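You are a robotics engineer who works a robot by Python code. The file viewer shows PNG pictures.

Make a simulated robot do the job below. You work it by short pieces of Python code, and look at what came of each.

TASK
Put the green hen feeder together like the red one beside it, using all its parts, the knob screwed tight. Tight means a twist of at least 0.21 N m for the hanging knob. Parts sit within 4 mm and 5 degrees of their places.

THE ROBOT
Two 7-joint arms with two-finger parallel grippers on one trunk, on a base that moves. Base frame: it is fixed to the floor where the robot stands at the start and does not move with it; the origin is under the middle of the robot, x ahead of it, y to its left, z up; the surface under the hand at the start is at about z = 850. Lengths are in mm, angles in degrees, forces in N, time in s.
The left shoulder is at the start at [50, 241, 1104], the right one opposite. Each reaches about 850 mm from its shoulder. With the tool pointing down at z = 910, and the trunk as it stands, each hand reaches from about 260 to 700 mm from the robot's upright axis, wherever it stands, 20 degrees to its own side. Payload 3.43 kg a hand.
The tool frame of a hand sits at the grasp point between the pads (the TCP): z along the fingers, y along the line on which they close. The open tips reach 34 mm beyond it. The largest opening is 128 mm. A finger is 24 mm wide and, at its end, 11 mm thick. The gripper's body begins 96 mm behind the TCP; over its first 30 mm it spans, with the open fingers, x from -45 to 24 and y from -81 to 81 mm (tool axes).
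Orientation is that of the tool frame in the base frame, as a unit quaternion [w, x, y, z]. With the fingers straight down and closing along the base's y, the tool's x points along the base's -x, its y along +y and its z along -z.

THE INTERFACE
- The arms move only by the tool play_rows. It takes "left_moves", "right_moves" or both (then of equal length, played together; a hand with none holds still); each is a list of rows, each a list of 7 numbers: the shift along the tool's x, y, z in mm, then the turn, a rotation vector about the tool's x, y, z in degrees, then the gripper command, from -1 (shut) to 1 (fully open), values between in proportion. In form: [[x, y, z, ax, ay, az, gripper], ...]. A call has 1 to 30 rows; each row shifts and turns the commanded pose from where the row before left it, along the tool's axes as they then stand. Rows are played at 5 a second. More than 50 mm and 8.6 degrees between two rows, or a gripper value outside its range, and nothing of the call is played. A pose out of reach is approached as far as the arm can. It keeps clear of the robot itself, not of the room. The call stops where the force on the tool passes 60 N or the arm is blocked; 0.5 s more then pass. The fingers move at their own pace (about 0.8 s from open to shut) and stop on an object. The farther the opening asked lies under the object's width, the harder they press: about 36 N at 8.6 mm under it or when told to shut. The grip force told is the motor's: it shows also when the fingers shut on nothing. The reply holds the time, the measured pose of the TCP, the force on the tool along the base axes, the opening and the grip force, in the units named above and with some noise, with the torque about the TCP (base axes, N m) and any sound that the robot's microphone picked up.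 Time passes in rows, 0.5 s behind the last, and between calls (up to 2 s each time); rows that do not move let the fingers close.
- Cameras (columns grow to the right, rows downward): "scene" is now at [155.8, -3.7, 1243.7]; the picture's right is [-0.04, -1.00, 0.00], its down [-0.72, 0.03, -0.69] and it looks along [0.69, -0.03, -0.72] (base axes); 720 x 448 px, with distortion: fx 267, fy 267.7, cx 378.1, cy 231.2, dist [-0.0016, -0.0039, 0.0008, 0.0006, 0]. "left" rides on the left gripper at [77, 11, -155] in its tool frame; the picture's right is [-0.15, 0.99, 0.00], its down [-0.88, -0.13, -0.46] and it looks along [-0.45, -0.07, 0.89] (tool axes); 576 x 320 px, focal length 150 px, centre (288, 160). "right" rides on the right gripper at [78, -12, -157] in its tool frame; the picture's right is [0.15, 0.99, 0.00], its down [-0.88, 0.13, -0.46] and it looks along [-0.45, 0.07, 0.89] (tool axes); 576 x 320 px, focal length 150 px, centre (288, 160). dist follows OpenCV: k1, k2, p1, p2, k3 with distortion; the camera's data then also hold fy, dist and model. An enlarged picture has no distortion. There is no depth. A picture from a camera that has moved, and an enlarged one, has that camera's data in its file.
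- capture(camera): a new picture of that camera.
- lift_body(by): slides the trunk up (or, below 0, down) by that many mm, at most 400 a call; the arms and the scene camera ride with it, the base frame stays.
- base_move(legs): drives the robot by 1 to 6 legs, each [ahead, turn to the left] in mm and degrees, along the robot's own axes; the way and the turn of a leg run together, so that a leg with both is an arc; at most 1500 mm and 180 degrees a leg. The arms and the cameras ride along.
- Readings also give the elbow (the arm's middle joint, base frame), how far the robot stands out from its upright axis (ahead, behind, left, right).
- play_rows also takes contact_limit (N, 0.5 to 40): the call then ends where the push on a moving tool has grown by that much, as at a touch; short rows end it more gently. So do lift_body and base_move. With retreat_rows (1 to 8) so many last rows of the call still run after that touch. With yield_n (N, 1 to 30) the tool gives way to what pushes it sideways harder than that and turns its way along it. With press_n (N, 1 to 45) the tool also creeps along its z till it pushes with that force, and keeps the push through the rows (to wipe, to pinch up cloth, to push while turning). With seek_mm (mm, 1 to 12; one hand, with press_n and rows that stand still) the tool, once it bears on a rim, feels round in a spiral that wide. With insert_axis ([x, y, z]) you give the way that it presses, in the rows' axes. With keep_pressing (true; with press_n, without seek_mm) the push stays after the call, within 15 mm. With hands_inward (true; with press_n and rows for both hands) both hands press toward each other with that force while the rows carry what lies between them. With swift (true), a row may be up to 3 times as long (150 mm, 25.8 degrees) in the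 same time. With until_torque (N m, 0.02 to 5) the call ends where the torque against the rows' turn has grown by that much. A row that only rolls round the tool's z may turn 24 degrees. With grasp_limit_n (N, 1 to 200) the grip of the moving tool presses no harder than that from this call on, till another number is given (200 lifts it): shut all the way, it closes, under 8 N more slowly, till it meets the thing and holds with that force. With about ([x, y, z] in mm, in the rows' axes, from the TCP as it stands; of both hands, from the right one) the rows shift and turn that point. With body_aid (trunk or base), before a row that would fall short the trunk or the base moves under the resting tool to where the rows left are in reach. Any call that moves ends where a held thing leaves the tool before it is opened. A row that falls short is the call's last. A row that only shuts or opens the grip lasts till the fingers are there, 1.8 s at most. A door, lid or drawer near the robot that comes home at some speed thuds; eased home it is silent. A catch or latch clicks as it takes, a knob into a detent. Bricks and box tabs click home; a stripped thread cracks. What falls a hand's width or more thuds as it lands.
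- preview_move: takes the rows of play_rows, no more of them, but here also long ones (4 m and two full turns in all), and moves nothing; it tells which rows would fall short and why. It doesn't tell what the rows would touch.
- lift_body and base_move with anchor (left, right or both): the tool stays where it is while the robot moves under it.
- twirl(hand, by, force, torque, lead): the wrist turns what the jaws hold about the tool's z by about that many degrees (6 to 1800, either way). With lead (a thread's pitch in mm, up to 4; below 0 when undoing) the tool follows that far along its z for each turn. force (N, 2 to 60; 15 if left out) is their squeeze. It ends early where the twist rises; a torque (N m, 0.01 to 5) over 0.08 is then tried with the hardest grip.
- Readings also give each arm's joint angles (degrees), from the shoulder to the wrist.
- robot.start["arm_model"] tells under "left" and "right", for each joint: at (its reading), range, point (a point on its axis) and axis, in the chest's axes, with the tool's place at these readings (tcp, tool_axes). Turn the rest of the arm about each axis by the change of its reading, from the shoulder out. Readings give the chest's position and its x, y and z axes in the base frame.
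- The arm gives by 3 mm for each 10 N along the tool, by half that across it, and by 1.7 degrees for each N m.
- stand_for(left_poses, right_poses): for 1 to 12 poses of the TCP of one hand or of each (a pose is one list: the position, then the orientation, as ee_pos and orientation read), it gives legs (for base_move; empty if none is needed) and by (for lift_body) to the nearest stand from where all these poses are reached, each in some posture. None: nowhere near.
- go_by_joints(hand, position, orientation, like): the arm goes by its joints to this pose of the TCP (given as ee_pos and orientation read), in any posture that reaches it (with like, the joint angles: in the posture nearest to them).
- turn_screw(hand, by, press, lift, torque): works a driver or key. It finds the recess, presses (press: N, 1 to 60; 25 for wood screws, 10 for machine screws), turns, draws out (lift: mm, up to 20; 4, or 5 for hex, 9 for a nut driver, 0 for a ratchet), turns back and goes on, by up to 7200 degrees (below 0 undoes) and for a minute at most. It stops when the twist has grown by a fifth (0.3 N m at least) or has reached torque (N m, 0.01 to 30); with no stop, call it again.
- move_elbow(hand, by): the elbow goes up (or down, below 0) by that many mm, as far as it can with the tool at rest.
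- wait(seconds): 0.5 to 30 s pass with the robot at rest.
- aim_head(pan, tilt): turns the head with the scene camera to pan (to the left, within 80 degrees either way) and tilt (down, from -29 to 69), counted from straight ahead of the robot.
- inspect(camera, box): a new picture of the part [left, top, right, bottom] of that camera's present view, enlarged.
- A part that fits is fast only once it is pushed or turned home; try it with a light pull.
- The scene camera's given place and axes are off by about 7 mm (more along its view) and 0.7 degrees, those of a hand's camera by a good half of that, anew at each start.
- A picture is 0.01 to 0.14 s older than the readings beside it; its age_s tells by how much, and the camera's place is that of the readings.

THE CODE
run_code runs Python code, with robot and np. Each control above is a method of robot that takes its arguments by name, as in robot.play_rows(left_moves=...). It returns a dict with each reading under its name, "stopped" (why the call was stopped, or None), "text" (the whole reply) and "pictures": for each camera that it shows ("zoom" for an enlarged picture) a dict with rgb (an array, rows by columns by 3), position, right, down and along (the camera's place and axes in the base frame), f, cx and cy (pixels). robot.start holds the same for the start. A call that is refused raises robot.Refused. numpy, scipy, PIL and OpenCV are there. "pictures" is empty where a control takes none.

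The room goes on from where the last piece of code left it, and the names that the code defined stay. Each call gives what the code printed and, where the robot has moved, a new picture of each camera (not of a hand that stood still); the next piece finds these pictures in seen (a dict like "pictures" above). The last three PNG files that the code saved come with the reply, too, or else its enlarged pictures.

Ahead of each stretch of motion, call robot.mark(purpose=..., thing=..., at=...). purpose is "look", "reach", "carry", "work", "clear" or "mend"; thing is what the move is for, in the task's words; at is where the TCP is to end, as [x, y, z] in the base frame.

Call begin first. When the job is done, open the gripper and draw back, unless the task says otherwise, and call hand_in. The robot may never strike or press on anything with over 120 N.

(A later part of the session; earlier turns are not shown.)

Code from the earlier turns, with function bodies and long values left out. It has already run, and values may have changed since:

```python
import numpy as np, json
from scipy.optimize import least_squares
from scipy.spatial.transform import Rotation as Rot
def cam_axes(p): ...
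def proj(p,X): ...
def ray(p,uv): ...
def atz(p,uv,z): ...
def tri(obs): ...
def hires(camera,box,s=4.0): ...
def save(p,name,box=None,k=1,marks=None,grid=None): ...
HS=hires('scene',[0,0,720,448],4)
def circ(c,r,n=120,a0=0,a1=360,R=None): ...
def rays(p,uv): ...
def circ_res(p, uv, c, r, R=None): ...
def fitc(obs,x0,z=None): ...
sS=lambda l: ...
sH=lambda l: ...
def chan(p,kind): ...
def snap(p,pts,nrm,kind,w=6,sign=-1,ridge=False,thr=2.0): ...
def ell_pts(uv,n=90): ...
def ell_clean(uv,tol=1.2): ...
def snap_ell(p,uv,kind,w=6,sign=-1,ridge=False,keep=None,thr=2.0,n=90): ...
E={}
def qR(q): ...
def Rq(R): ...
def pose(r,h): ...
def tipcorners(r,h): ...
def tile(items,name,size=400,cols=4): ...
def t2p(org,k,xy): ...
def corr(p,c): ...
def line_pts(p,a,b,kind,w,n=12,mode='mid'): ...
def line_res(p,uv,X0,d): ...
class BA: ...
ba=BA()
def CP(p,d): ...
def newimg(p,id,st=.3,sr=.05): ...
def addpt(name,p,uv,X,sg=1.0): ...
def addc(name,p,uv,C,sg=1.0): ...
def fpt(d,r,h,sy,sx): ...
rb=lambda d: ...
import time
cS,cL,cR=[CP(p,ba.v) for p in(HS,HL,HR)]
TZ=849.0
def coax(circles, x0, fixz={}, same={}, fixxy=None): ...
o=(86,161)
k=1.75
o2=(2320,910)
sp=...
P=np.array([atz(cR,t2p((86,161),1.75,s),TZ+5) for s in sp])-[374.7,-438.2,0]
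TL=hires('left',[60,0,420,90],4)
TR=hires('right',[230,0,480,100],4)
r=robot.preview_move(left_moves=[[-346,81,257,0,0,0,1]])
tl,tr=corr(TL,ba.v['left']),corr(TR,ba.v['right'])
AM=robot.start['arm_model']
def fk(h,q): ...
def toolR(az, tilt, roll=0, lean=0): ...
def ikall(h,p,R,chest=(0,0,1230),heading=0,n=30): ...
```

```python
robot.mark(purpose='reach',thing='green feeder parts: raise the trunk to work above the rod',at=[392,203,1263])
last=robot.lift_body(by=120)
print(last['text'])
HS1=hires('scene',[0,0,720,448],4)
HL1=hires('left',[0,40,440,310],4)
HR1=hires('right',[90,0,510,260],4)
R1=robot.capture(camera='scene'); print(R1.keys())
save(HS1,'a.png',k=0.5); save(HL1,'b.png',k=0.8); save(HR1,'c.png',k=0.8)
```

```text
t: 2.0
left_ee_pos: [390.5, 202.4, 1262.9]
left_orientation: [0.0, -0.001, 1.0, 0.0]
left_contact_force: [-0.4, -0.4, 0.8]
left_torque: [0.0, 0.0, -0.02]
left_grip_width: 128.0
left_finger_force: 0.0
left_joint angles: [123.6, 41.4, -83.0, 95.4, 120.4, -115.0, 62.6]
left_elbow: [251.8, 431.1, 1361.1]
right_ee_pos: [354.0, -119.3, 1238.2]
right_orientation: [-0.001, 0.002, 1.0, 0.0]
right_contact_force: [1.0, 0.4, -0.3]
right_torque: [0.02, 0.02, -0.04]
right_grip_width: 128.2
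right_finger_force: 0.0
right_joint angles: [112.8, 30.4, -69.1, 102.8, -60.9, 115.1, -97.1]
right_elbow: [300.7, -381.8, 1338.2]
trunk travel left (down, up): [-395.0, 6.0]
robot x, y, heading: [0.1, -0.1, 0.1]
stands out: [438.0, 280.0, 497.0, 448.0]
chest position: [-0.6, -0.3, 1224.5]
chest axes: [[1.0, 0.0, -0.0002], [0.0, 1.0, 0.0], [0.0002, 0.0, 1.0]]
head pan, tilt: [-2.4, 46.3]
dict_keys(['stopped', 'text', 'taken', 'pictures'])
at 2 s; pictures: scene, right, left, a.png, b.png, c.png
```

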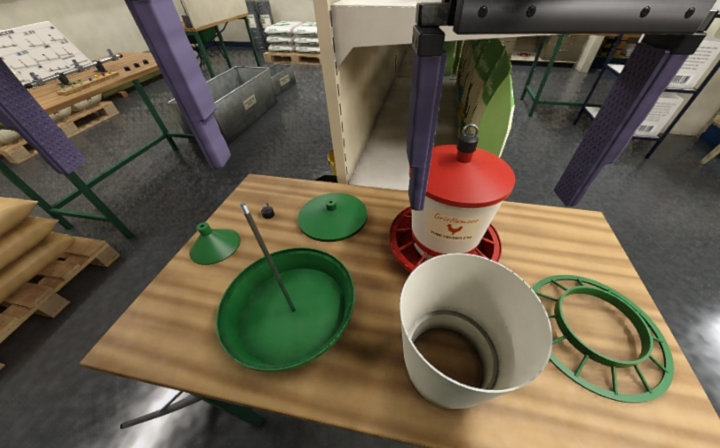

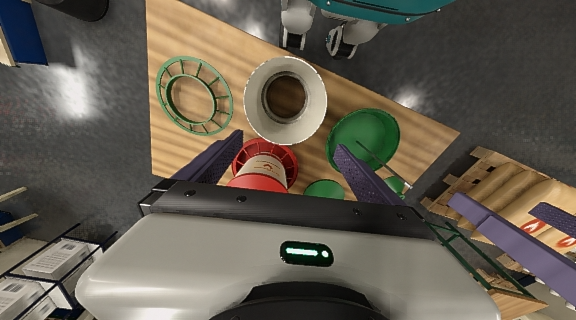

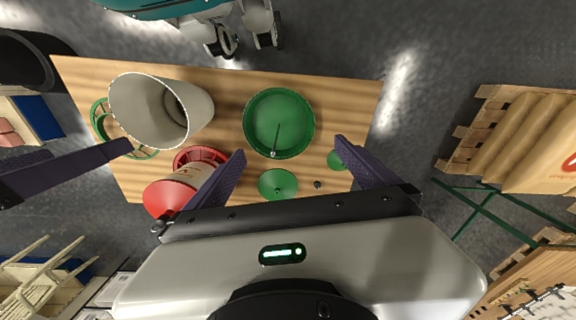

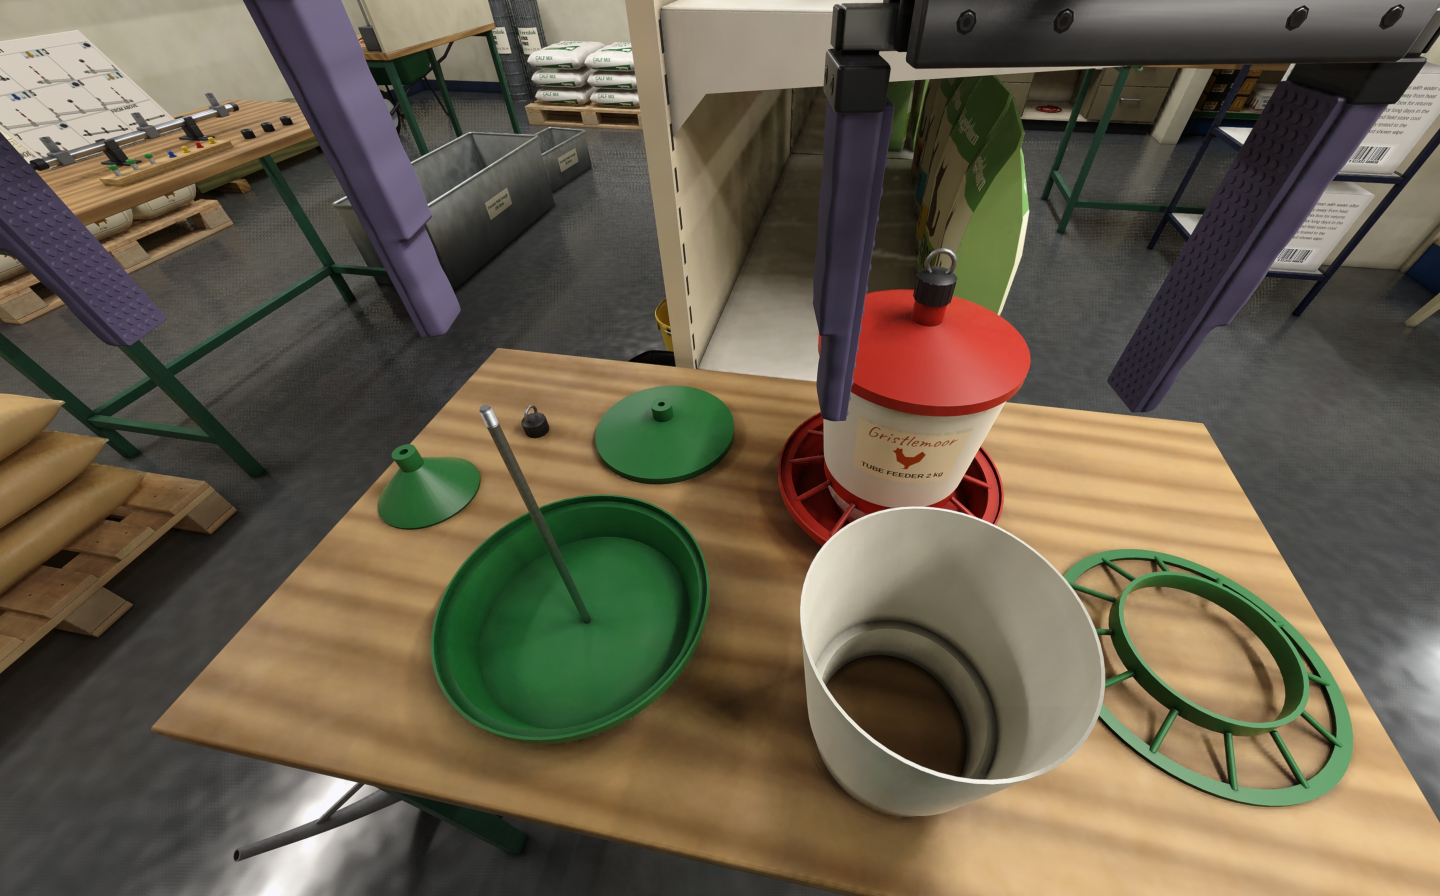

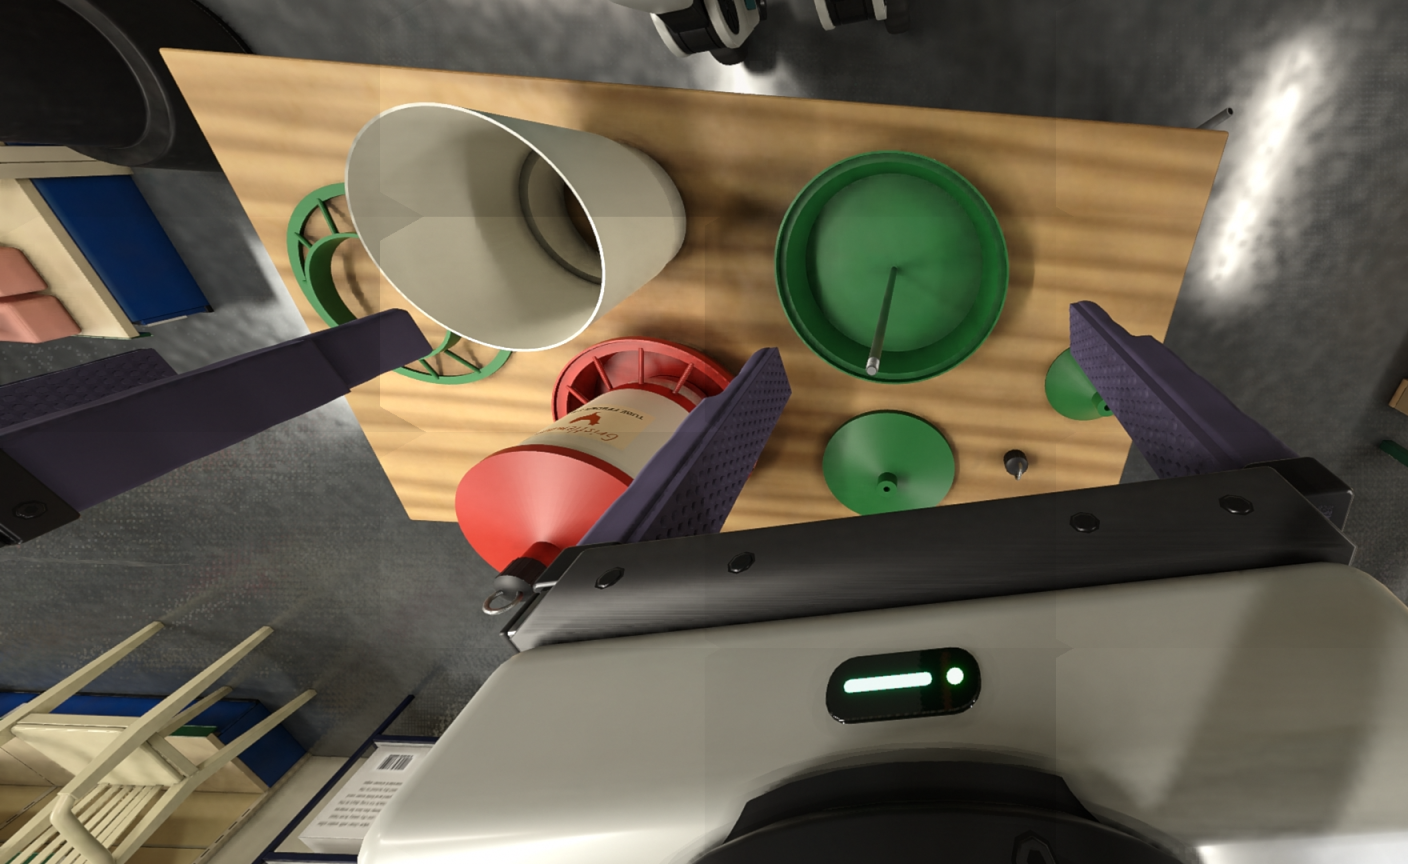

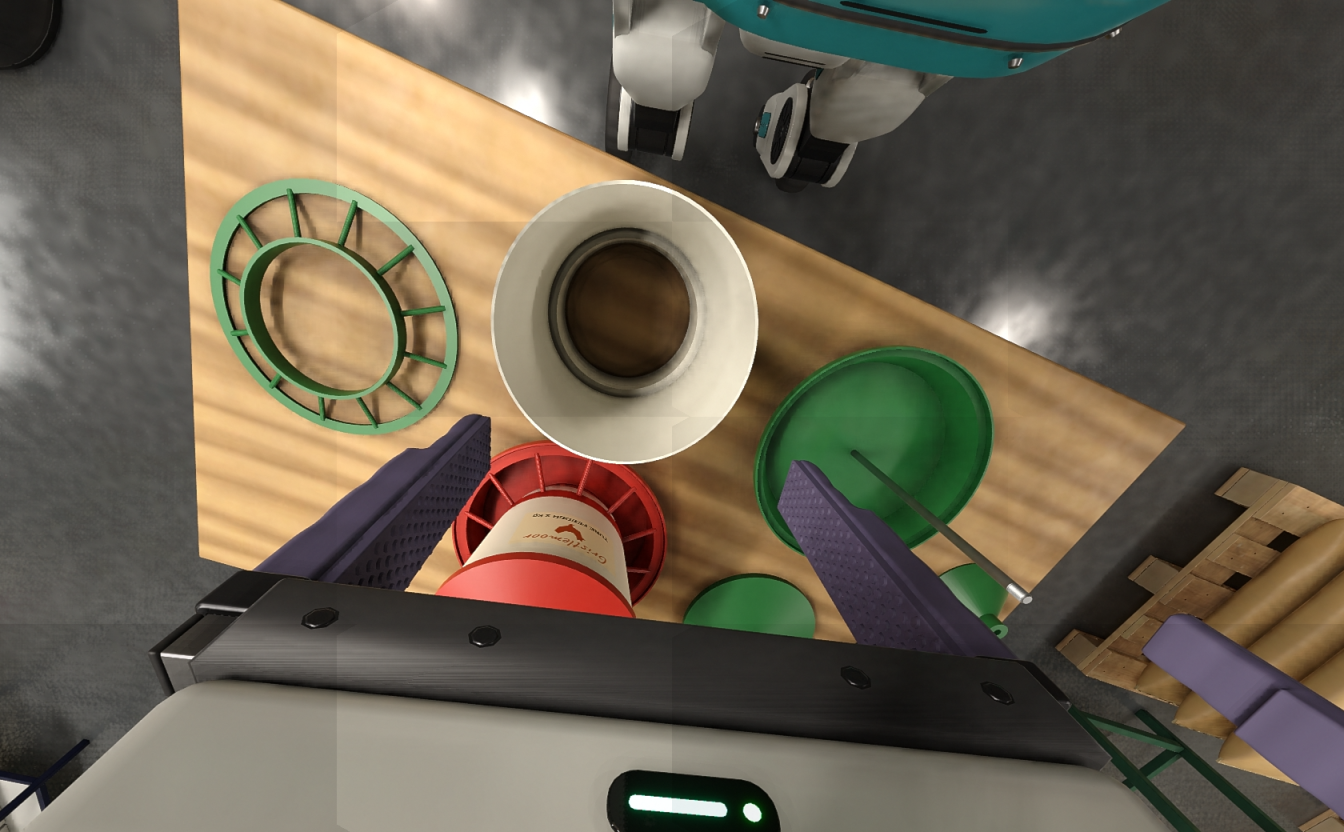

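```python
def snapc(p,C,kind,w=5,sign=-1,ridge=False,thr=2.0,a0=0,a1=360,n=72,R=None,tol=1.2):
    pc=CP(p,ba.v); P=proj(pc,circ(C[:3],C[3],n,a0,a1,R)); Q=proj(pc,circ(C[:3],C[3],n,a0+.1,a1+.1,R)); O=proj(pc,circ(C[:3],C[3]+.5,n,a0,a1,R))
    T=Q-P;T/=np.linalg.norm(T,axis=1)[:,None];N=np.stack([-T[:,1],T[:,0]],1); N*=np.sign(((O-P)*N).sum(1))[:,None]
    uv=snap(p,P,N,kind,w,sign,ridge,thr)
    if len(uv)<6: return uv
    x=np.array(C,float)
    s=least_squares(lambda x:np.r_[circ_res(pc,uv,x[:3],x[3],R),.1*(x-C)],x,loss='cauchy',f_scale=.7)
    return uv[np.abs(s.fun[:len(uv)])<tol]
newimg(HS1,'S1',.5);newimg(HL1,'L1',.5);newimg(HR1,'R1',.5)
v=ba.v
E['hopS1']=snapc(HS1,v['hop'],'blue',7,ridge=True,thr=.8)
E['hopL1']=snapc(HL1,v['hop'],'blue',6,ridge=True,thr=2)
E['hopR1']=snapc(HR1,v['hop'],'blue',6,ridge=True,thr=1.5)
E['panS1']=snapc(HS1,v['pan'],'green',6,a0=-70,a1=130,n=40)
E['panL1']=snapc(HL1,v['pan'],'green',5)
E['panR1']=snapc(HR1,v['pan'],'green',5,a0=-20,a1=160,n=40)
G=[*v['guard'][:2],852,126.8]
E['gS1']=snapc(HS1,G,'green',7,a0=-150,a1=50,n=40); E['gR1']=snapc(HR1,G,'green',6)
LD=[723.7,100.6,858.7,95.3]
E['lidL1']=snapc(HL1,LD,'green',7,a0=-100,a1=100,n=40);E['lidS1']=snapc(HS1,LD,'green',7,a0=-70,a1=110,n=40);E['lidS']=snapc(HS,LD,'green',7,a0=-70,a1=110,n=40)
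print({k:len(x) for k,x in E.items()})
c1={p['id']:CP(p,v) for p in(HS1,HL1,HR1)}
its=[]
for X in(v['rod'],rb(v),v['cone'],[723.7,100.6,902],[737.9,284.3,868]):
    for p in(HS1,HL1,HR1):
        q=proj(c1[p['id']],X)
        if len(its) in(11,13): 
            if p is HR1 : continue
        its.append((p,q[0],33.333,[(q,(255,0,0))]))
tile(its,'a.png')
```

```text
{'hopS': 83, 'hopL': 77, 'hopR': 75, 'panL': 75, 'panS': 37, 'panR': 40, 'gR': 90, 'gS': 40, 'hopS1': 65, 'hopL1': 71, 'hopR1': 72, 'panS1': 34, 'panL1': 67, 'panR1': 25, 'gS1': 39, 'gR1': 72, 'lidL1': 27, 'lidS1': 40, 'lidS': 40}
at 2 s; pictures: a.png
```

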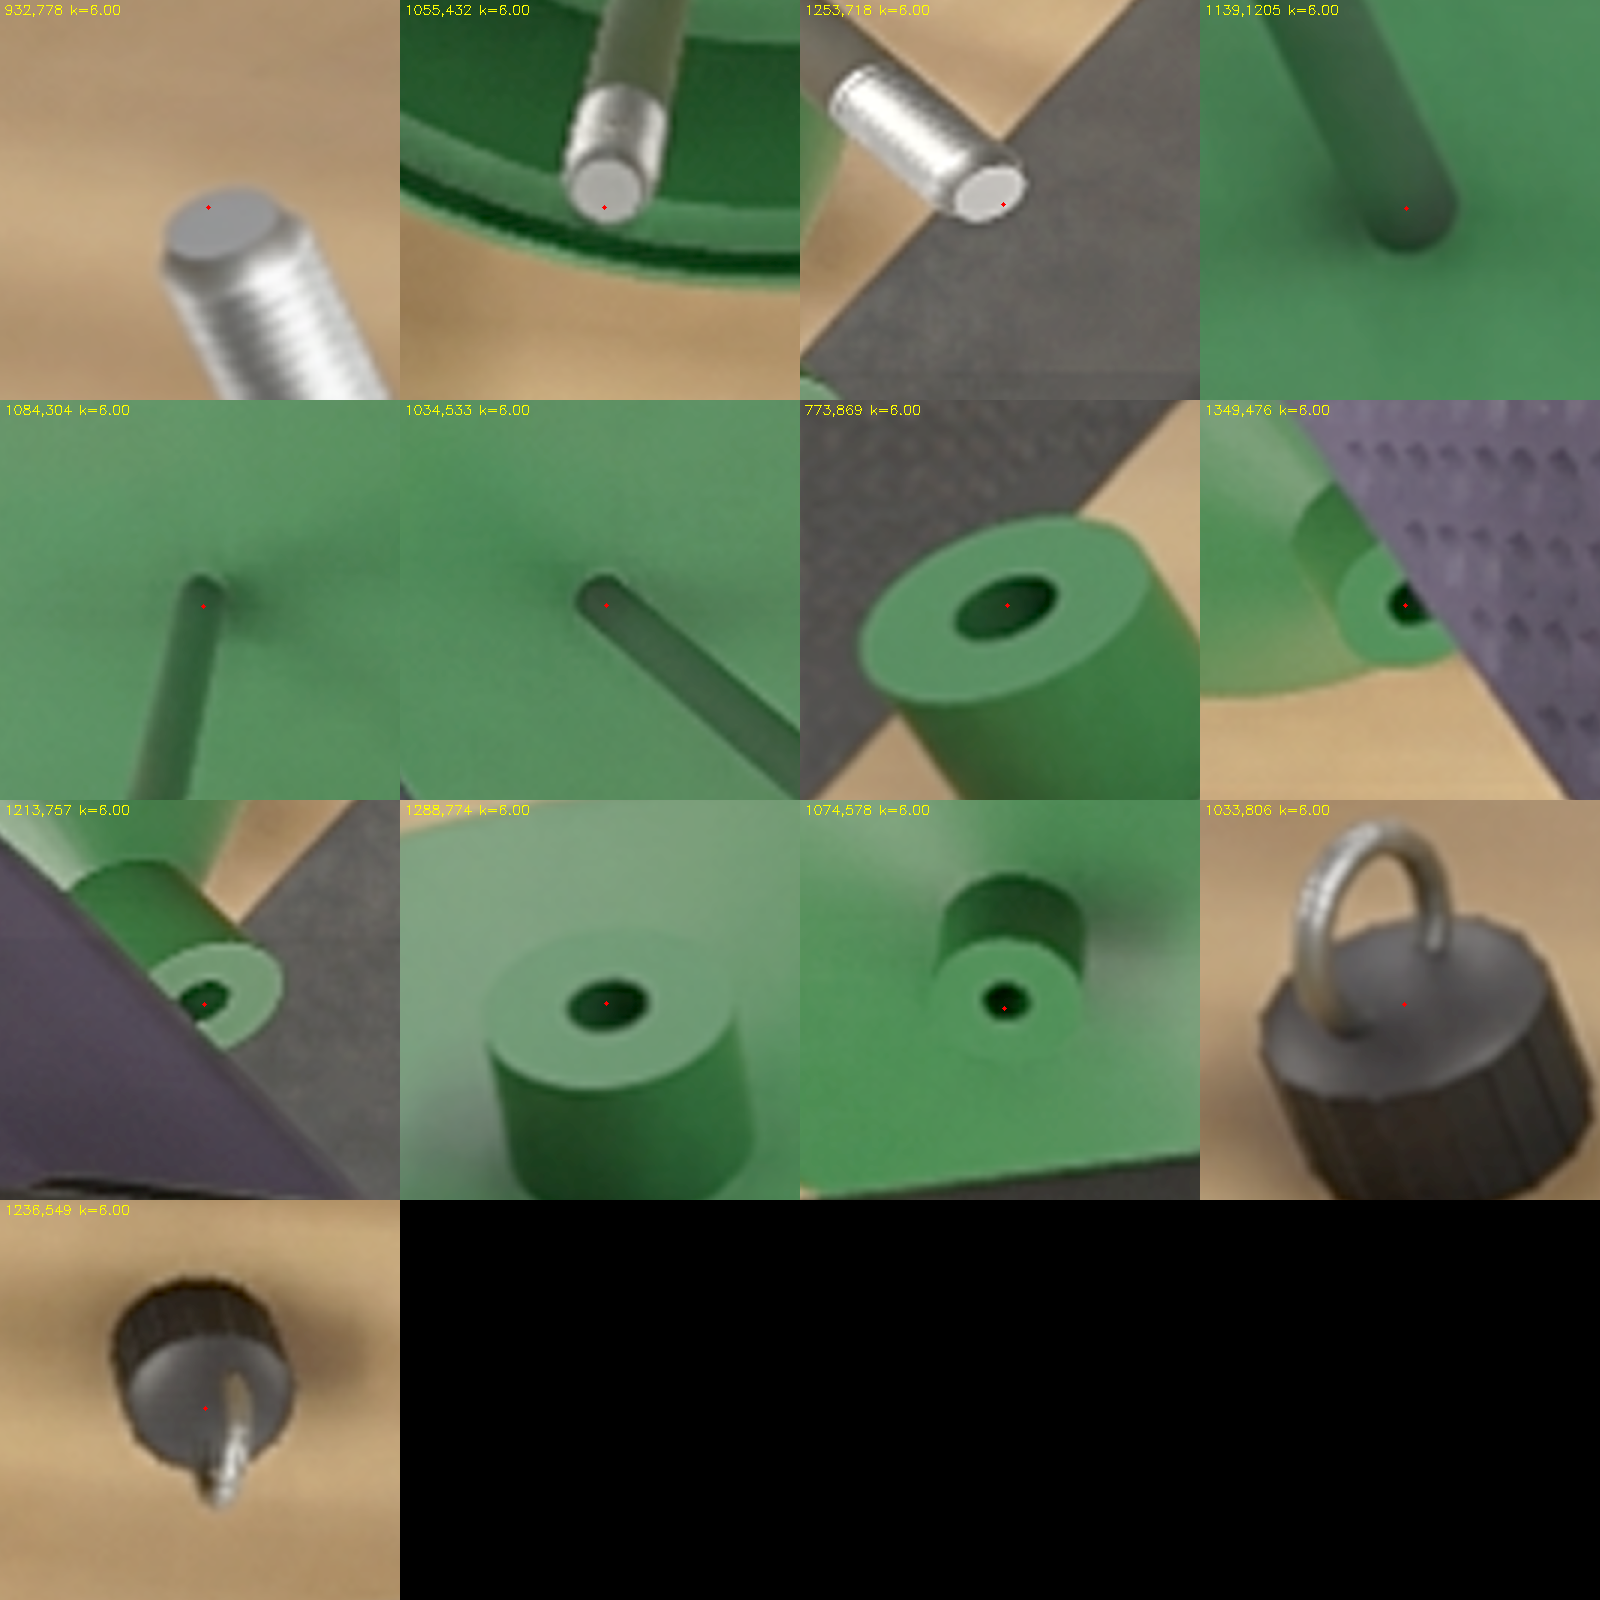

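```python
for k,p in(('S1',HS1),('L1',HL1),('R1',HR1)):
    addc('hop'+k,p,E['hop'+k],lambda d:d['hop']); addc('pan'+k,p,E['pan'+k],lambda d:d['pan'])
gC=lambda d:[*d['guard'][:2],d['tz'][0]+3.5,d['guard'][2]]
addc('gS1',HS1,E['gS1'],gC,1.5);addc('gR1',HR1,E['gR1'],gC,1.5)
ba.add('lid',LD);ba.add('lidtop',[902.]);ba.add('knob',[737.9,284.3,868])
for k,p in(('S',HS),('S1',HS1),('L1',HL1)): addc('lid'+k,p,E['lid'+k],lambda d:d['lid'])
lt=lambda d:[*d['lid'][:2],d['lidtop'][0]]
for p,o,xy,X in((HS1,(932,778),(222,223),lambda d:d['rod']),(HL1,(1055,432),(208,190),lambda d:d['rod']),(HR1,(1253,718),(190,194),lambda d:d['rod']),
  (HS1,(1139,1205),(212,212),rb),(HL1,(1084,304),(203,197),rb),(HR1,(1034,533),(201,200),rb),
  (HS1,(773,869),(206,208),lambda d:d['cone']),(HL1,(1349,476),(211,203),lambda d:d['cone']),(HR1,(1213,757),(203,201),lambda d:d['cone']),
  (HS1,(1288,774),(208,205),lt),(HL1,(1074,578),(206,201),lt),(HS1,(1033,806),(205,208),lambda d:d['knob']),(HL1,(1236,549),(211,203),lambda d:d['knob'])):
    addpt('p'+p['id'],p,t2p(o,6,xy),X,.8)
addpt('lt',HS,t2p((1247,613),8,(387,297)),lt,.8); addpt('kn',HS,t2p((960,645),8,(380,392)),lambda d:d['knob'],1)
t0=time.time();ba.solve();print(time.time()-t0);ba.report()
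cS1,cL1,cR1=[CP(p,ba.v) for p in(HS1,HL1,HR1)]
tile([(HS1,(1200,1040),80,None),(HS1,(1000,1420),80,None),(HL1,(1100,450),50,None),(HS1,(1640,1020),100,None)],'a.png',size=800,cols=2)
```

```text
14.795599222183228
scene [ 3.36 -5.29  7.13  0.3  -0.34  0.1 ] +- [0.48 0.6  0.71 0.08 0.07 0.06]
left [  0.43  -0.21 -10.46   0.27  -0.29   0.52] +- [0.44 0.54 0.84 0.08 0.07 0.06]
right [-4.05  3.22 -2.91 -0.07  0.05  0.14] +- [0.45 0.51 0.8  0.08 0.07 0.07]
fing [11.53  0.81 34.22] +- [0.12 0.17 0.51]
eleft [ 0.16 -0.31 -0.52 -0.    0.    0.  ] +- [0.4  0.44 0.43 0.1  0.1  0.1 ]
eright [ 0.07  0.01 -0.16  0.    0.   -0.  ] +- [0.38 0.36 0.37 0.1  0.1  0.1 ]
S0 [ 0.08 -0.    0.03 -0.   -0.01  0.01] +- [0.27 0.27 0.27 0.04 0.04 0.04]
L0 [-0.   -0.17  0.12  0.03  0.03  0.01] +- [0.28 0.29 0.29 0.05 0.04 0.04]
R0 [-0.19 -0.02  0.19 -0.01 -0.01 -0.03] +- [0.3  0.28 0.3  0.04 0.04 0.04]
tz [849.9] +- [1.27]
hop [ 323.22 -131.89 1049.45   91.34] +- [0.34 0.27 0.73 0.14]
pan [438.6  160.58 899.23 129.43] +- [0.45 0.32 0.97 0.27]
rod [ 438.58  160.38 1138.75] +- [0.42 0.29 0.75]
guard [ 373.83 -436.3   126.05] +- [0.74 1.24 0.41]
cone [625.75 391.56 922.16] +- [1.19 1.02 1.35]
k1 [349.75 538.12] +- [0.9 1.6]
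k2 [ 708.28 -664.71] +- [2.1  2.39]
floor [1.64] +- [0.95]
S1 [-0.17 -0.07 -0.04  0.    0.01 -0.  ] +- [0.35 0.35 0.31 0.04 0.04 0.04]
L1 [ 0.02  0.49 -0.49 -0.02 -0.04  0.01] +- [0.4  0.44 0.42 0.04 0.05 0.04]
R1 [ 0.4   0.16 -0.67  0.    0.01  0.03] +- [0.41 0.39 0.41 0.04 0.04 0.04]
lid [722.56 100.61 859.34  96.05] +- [1.48 0.53 1.61 0.5 ]
lidtop [902.89] +- [1.45]
knob [738.03 284.66 867.91] +- [2.17 1.13 2.03]
priorscene:0.9 priorleft:1.5 priorright:1.0 fingp:0.7 eleft:0.5 eright:0.1 nS0:0.1 nL0:0.4 nR0:0.4 f:0.3 f:0.7 f:0.3 f:0.3 f:0.3 f:0.0 f:0.5 f:0.2 f:0.7 f:0.9 f:0.3 f:0.6 f:0.3 f:0.7 floor:1.4 hopS:0.2 panS:0.7 hopL:0.1 panL:0.3 hopR:0.2 panR:0.5 gR:0.1 gS:0.6 rbS:0.6 rbL:0.5 rbR:0.4 rtL:0.7 rtR:0.9 vert:0.5 rodS:1.2 k1:0.5 k1:0.1 k1:1.0 k2:0.5 k2:0.5 cone:0.8 cone:1.1 cone:0.4 nS1:0.2 nL1:0.7 nR1:0.7 hopS1:0.2 panS1:0.4 hopL1:0.2 panL1:0.3 hopR1:0.2 panR1:0.3 gS1:0.1 gR1:0.1 lidS:0.1 lidS1:0.1 lidL1:0.2 pS1:1.2 pL1:0.7 pR1:0.7 pS1:0.5 pL1:0.7 pR1:0.8 pS1:0.3 pL1:0.7 pR1:1.0 pS1:0.1 pL1:0.4 pS1:0.3 pL1:0.2 lt:0.2 kn:0.2
at 2 s; pictures: a.png
```

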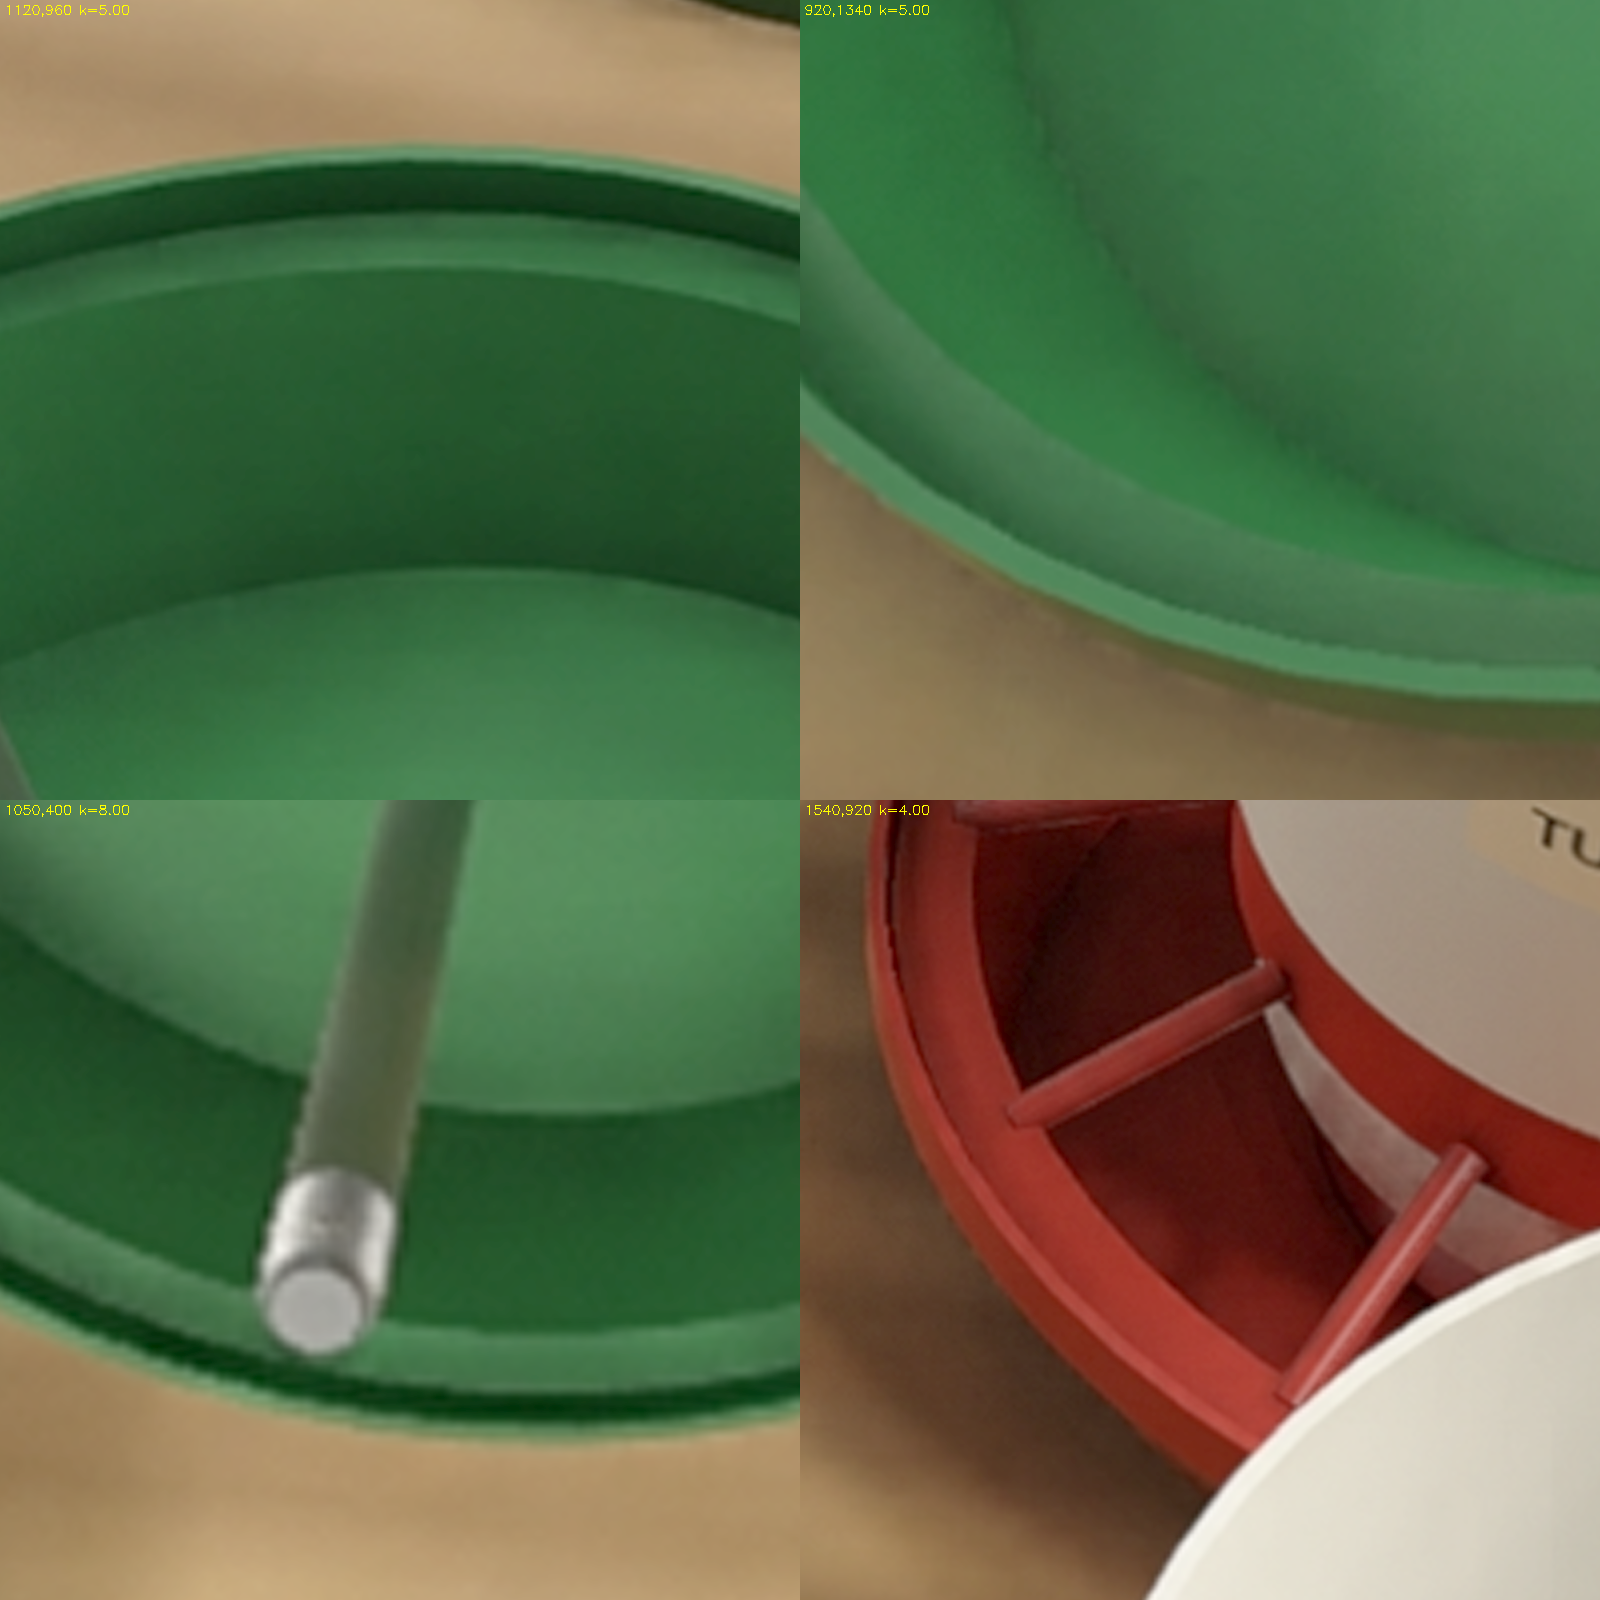

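```python
from scipy.interpolate import CubicSpline, PchipInterpolator
from scipy.spatial.transform import Slerp
def gcmd(w): return float(np.clip(w/64.-1,-1,1))
def path(start,wps,g0,vmax=42,wmax=7.5,vend=None,n=None,acc=14.,v0=None):
    """start=(p,R); wps=[(p,R,grip)]; returns list of (p,R,g) row targets on a smooth curve"""
    P=np.array([start[0]]+[w[0] for w in wps],float); Rs=Rot.from_matrix([start[1]]+[w[1] for w in wps]); G=[g0]+[w[2] for w in wps]
    seg=[max(np.linalg.norm(P[i+1]-P[i]),np.degrees((Rs[i].inv()*Rs[i+1]).magnitude())*vmax/wmax,1e-3) for i in range(len(wps))]
    s=np.r_[0,np.cumsum(seg)]; cp=PchipInterpolator(s,P)
    rv=PchipInterpolator(s,(Rs*Rs[0].inv()).as_rotvec())
    u=np.linspace(0,s[-1],1500); X=cp(u); RR=Rot.from_rotvec(rv(u))*Rs[0]
    ds=np.maximum(np.linalg.norm(np.diff(X,axis=0),axis=1),np.degrees((RR[:-1].inv()*RR[1:]).magnitude())*vmax/wmax)+1e-9
    L=np.r_[0,np.cumsum(ds)]; Lm=(L[1:]+L[:-1])/2
    ve=vend if vend is not None else 3.; vs=v0 if v0 is not None else 6.
    vel=np.minimum(vmax,np.minimum(np.sqrt(vs**2+2*acc*Lm),np.sqrt(ve**2+2*acc*.5*(L[-1]-Lm))))
    T=np.r_[0,np.cumsum(ds/vel)]; N=n or int(np.ceil(T[-1]))
    uu=np.interp(np.linspace(0,T[-1],N+1)[1:],T,u)
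    return [(cp(a),(Rot.from_rotvec(rv(a))*Rs[0]).as_matrix(),float(np.interp(a,s,G))) for a in uu]
def rows(start,tg):
    p,R=start; out=[]
    for q,Q,g in tg:
        out.append([*map(float,R.T@(q-p)),*map(float,np.degrees(Rot.from_matrix(R.T@Q).as_rotvec())),float(g)]); p,R=q,Q
    return out
def show(r,hs=('left','right')):
    print('t',r.get('t'),'stopped',r['stopped'])
    for h in hs:
        p,R=pose(r,h); z=R[:,2]
        print(h,p,'az %.1f tilt %.1f'%(np.degrees(np.arctan2(z[1],z[0])),np.degrees(np.arccos(-z[2]))),'y',np.array2string(R[:,1],precision=3),'F',r[h+'_contact_force'],'T',r[h+'_torque'],'w',r[h+'_grip_width'],'ff',r[h+'_finger_force'],'\n   q',r[h+'_joint angles'],'elbow',r[h+'_elbow'])
    print('chest',r['chest position'],'base',r['robot x, y, heading'],[ (k,r[k]) for k in r if k not in robot.start])
def pv(h,poses,start=None):
    st=start or pose(last,h)
    r=robot.preview_move(**{h+'_moves':rows(st,[(np.array(p,float),R,0) for p,R in poses])}); print(r['text'])
CT=58
def cone_tcp(xy,ztop,az): 
    R=toolR(az,CT); return np.array([xy[0],xy[1],ztop-3.5])-16*R[:,2],R
pg,Rg=cone_tcp(ba.v['cone'][:2],921.5,5)
rod=ba.v['rod'].copy()
for az in(-20,-35,-50):
    pv('left',[(pg+[-50,0,60],Rg),(pg,Rg),(pg+[0,0,150],Rg),cone_tcp(rod,1139+15+72,az),cone_tcp(rod,1050,az),cone_tcp(rod,924,az)])
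for z in(1226,924):
    print(z)
    for q,e in sorted(ikall('left',*cone_tcp(rod,z,-35),chest=(0,0,1224),n=16),key=lambda a:a[1][2]): print(q,e)
```

```text
left hand would fall short: row 5, 6 (row 5: joint 4 at its end (1 is at the shoulder); short by 167.0 mm and 0.0 degrees; another posture of the arm reaches the last pose; with body_aid the robot looks for a place from which the rows are in reach)
left hand would fall short: row 5, 6 (row 5: joint 4 at its end (1 is at the shoulder); short by 98.0 mm and 0.0 degrees; another posture of the arm reaches the last pose; with body_aid the robot looks for a place from which the rows are in reach)
every row is in reach
1226
[  52.8   26.1   -0.5  138.3 -115.1  115.  -157.4] [ 283.8  377.4 1071.4]
[  52.7   26.5   -0.7  138.3   65.1 -114.6   22.7] [ 283.1  379.1 1071.8]
[ 56.5  50.4 -13.4 138.3  75.6 -91.2  31.2] [ 228.4  477.1 1129.1]
[ 63.4  61.8 -24.3 138.3  79.6 -79.2  33.9] [ 195.7  510.4 1171.5]
[  83.5   72.5  -48.5  138.3  -96.4   65.8 -144.1] [ 158.4  532.3 1225. ]
[ 10.1 143.2   5.4 138.3 -28.    6.3 168. ] [  25.9  425.4 1473. ]
924
[-11.4  45.9 -13.9 133.8  35.4 -44.4   5.9] [  25.7  460.4 1005.2]
[  -7.6   53.7  -20.6  133.8 -149.1   39.8 -163.6] [  43.4  486.7 1033.9]
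[  -0.3   61.8  -31.   133.8 -156.1   35.6 -150.2] [  66.3  509.4 1068.2]
[   7.6   66.5  -40.9  133.8 -162.    33.4 -140.2] [  82.9  520.3 1091.8]
[ 48.7  73.7 -86.9 133.8  -1.  -31.   69.2] [ 130.4  533.1 1154.7]
[  71.4   72.6 -111.8  133.8   -9.5  -31.6   82.3] [ 152.3  531.4 1181.7]
at 2 s; pictures: scene
```

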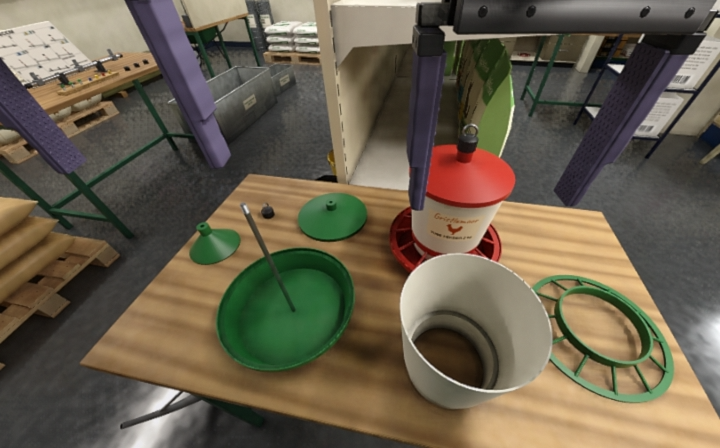

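```python
pg,Rg=cone_tcp(ba.v['cone'][:2],921.5,-25)
st=pose(last,'left')
wps=[([490,370,1110],toolR(-14,32),gcmd(80)),(pg-Rg[:,2]*55+[0,0,20],Rg,gcmd(56)),(pg,Rg,gcmd(56))]
tg=path(st,wps,1.0); rw=rows(st,tg); print(len(rw),np.abs(np.array(rw)).max(0))
print(robot.preview_move(left_moves=rw)['text'])
pv('left',[(pg,Rg),(pg+[0,0,150],Rg),cone_tcp(rod,1226,-60),cone_tcp(rod,1050,-60),cone_tcp(rod,924,-60)])
robot.mark(purpose='reach',thing='green cone',at=pg.tolist())
last=robot.play_rows(left_moves=rw); show(last,['left']); print(pg)
CMD={'left':(pg,Rg)}
HL2=hires('left',[190,70,390,230],5); HS2=hires('scene',[110,170,290,300],5)
save(HL2,'a.png');save(HS2,'b.png')
```

```text
16 [15.4 30.8 33.2  2.1  6.7  2.3  1. ]
every row is in reach
every row is in reach
t 5.6 stopped None
left [615.2 395.9 926. ] az -25.1 tilt 57.7 y [ 0.423  0.906 -0.003] F [0.1, -0.4, -0.5] T [0.03, 0.01, 0.0] w 56.0 ff 0.1 
   q [72.2, 70.2, -98.2, 82.8, 140.2, -12.1, -58.7] elbow [164.8, 523.9, 1182.5]
chest [-0.2, -0.6, 1223.3] base [0.1, -0.1, 0.1] [("left joints allow a turn about the tool's z of", [130.0, -250.0])]
[613.5 397.3 926.5]
at 6 s; pictures: scene, left, a.png, b.png
```

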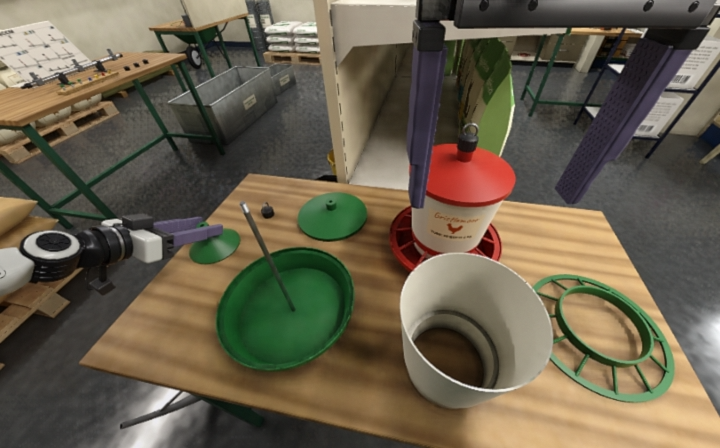

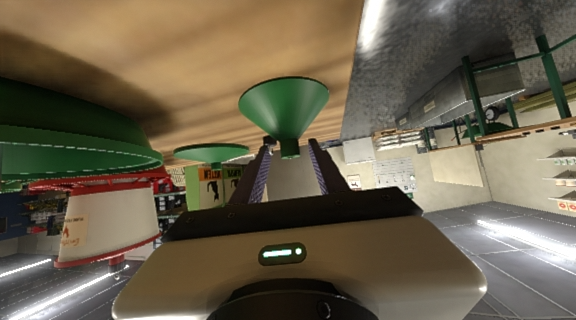

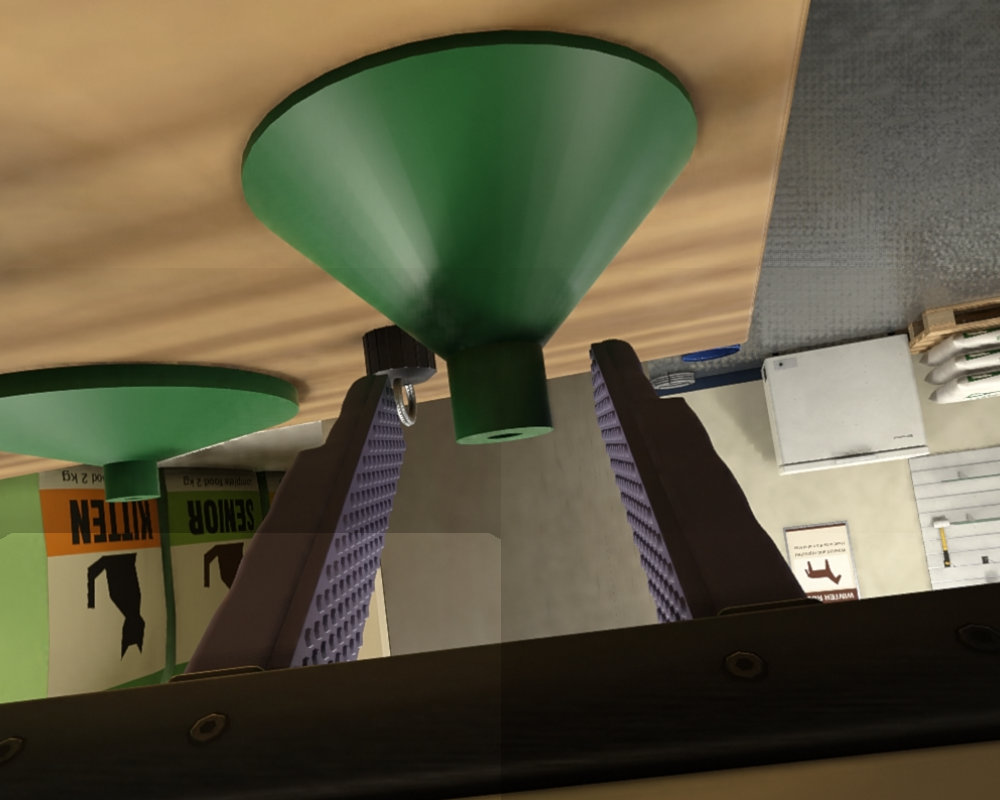

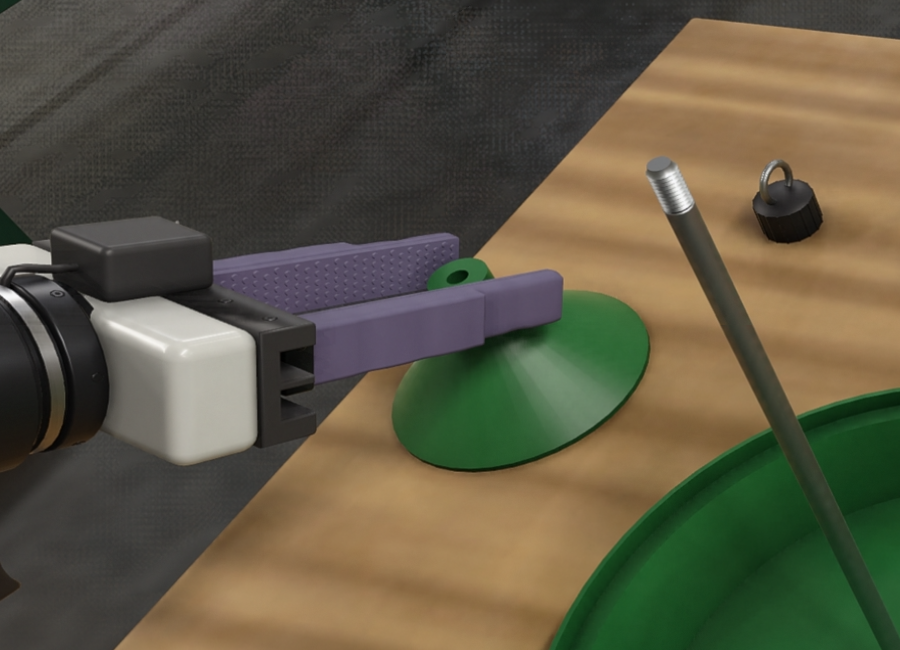

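```python
newimg(HL2,'L2',.5,.08); newimg(HS2,'S2',.5)
cL2,cS2=CP(HL2,ba.v),CP(HS2,ba.v)
print(tri([(cL2,(505,435)),(cS2,(458,277))]),tri([(cL2,(505,435)),(cS1,t2p((773,869),6,(206,208)))]),ba.v['cone'])
eb=snapc(HL2,[625.8,391.6,850,61.2],'green',8,a0=80,a1=230,n=40)
ebs=snapc(HS2,[625.8,391.6,850,61.2],'green',8,a0=130,a1=300,n=40)
tile([(HL2,(500,390),66.667,None),(HL2,(398,375),66.667,None),(HL2,(130,470),66.667,None),(HL2,(470,230),266.67,[(eb,(255,0,0))])],'a.png',size=800,cols=2)
xy,d=coax({'base':([(cL2,eb),(cS2,ebs)],850,61)},[626,392])
p,R=pose(last,'left'); print(R.T@(ba.v['cone']-p))
```

```text
(array([626.7, 392.5, 921.8]), [1.1, 1.1]) (array([626.6, 392.7, 922. ]), [0.8, 0.8]) [625.8 391.6 922.2]
xy [626.4 392.1] {'base': [850.6, 60.0]} rms 0.60
[-2.8  0.5 11.7]
at 6 s; pictures: a.png
```

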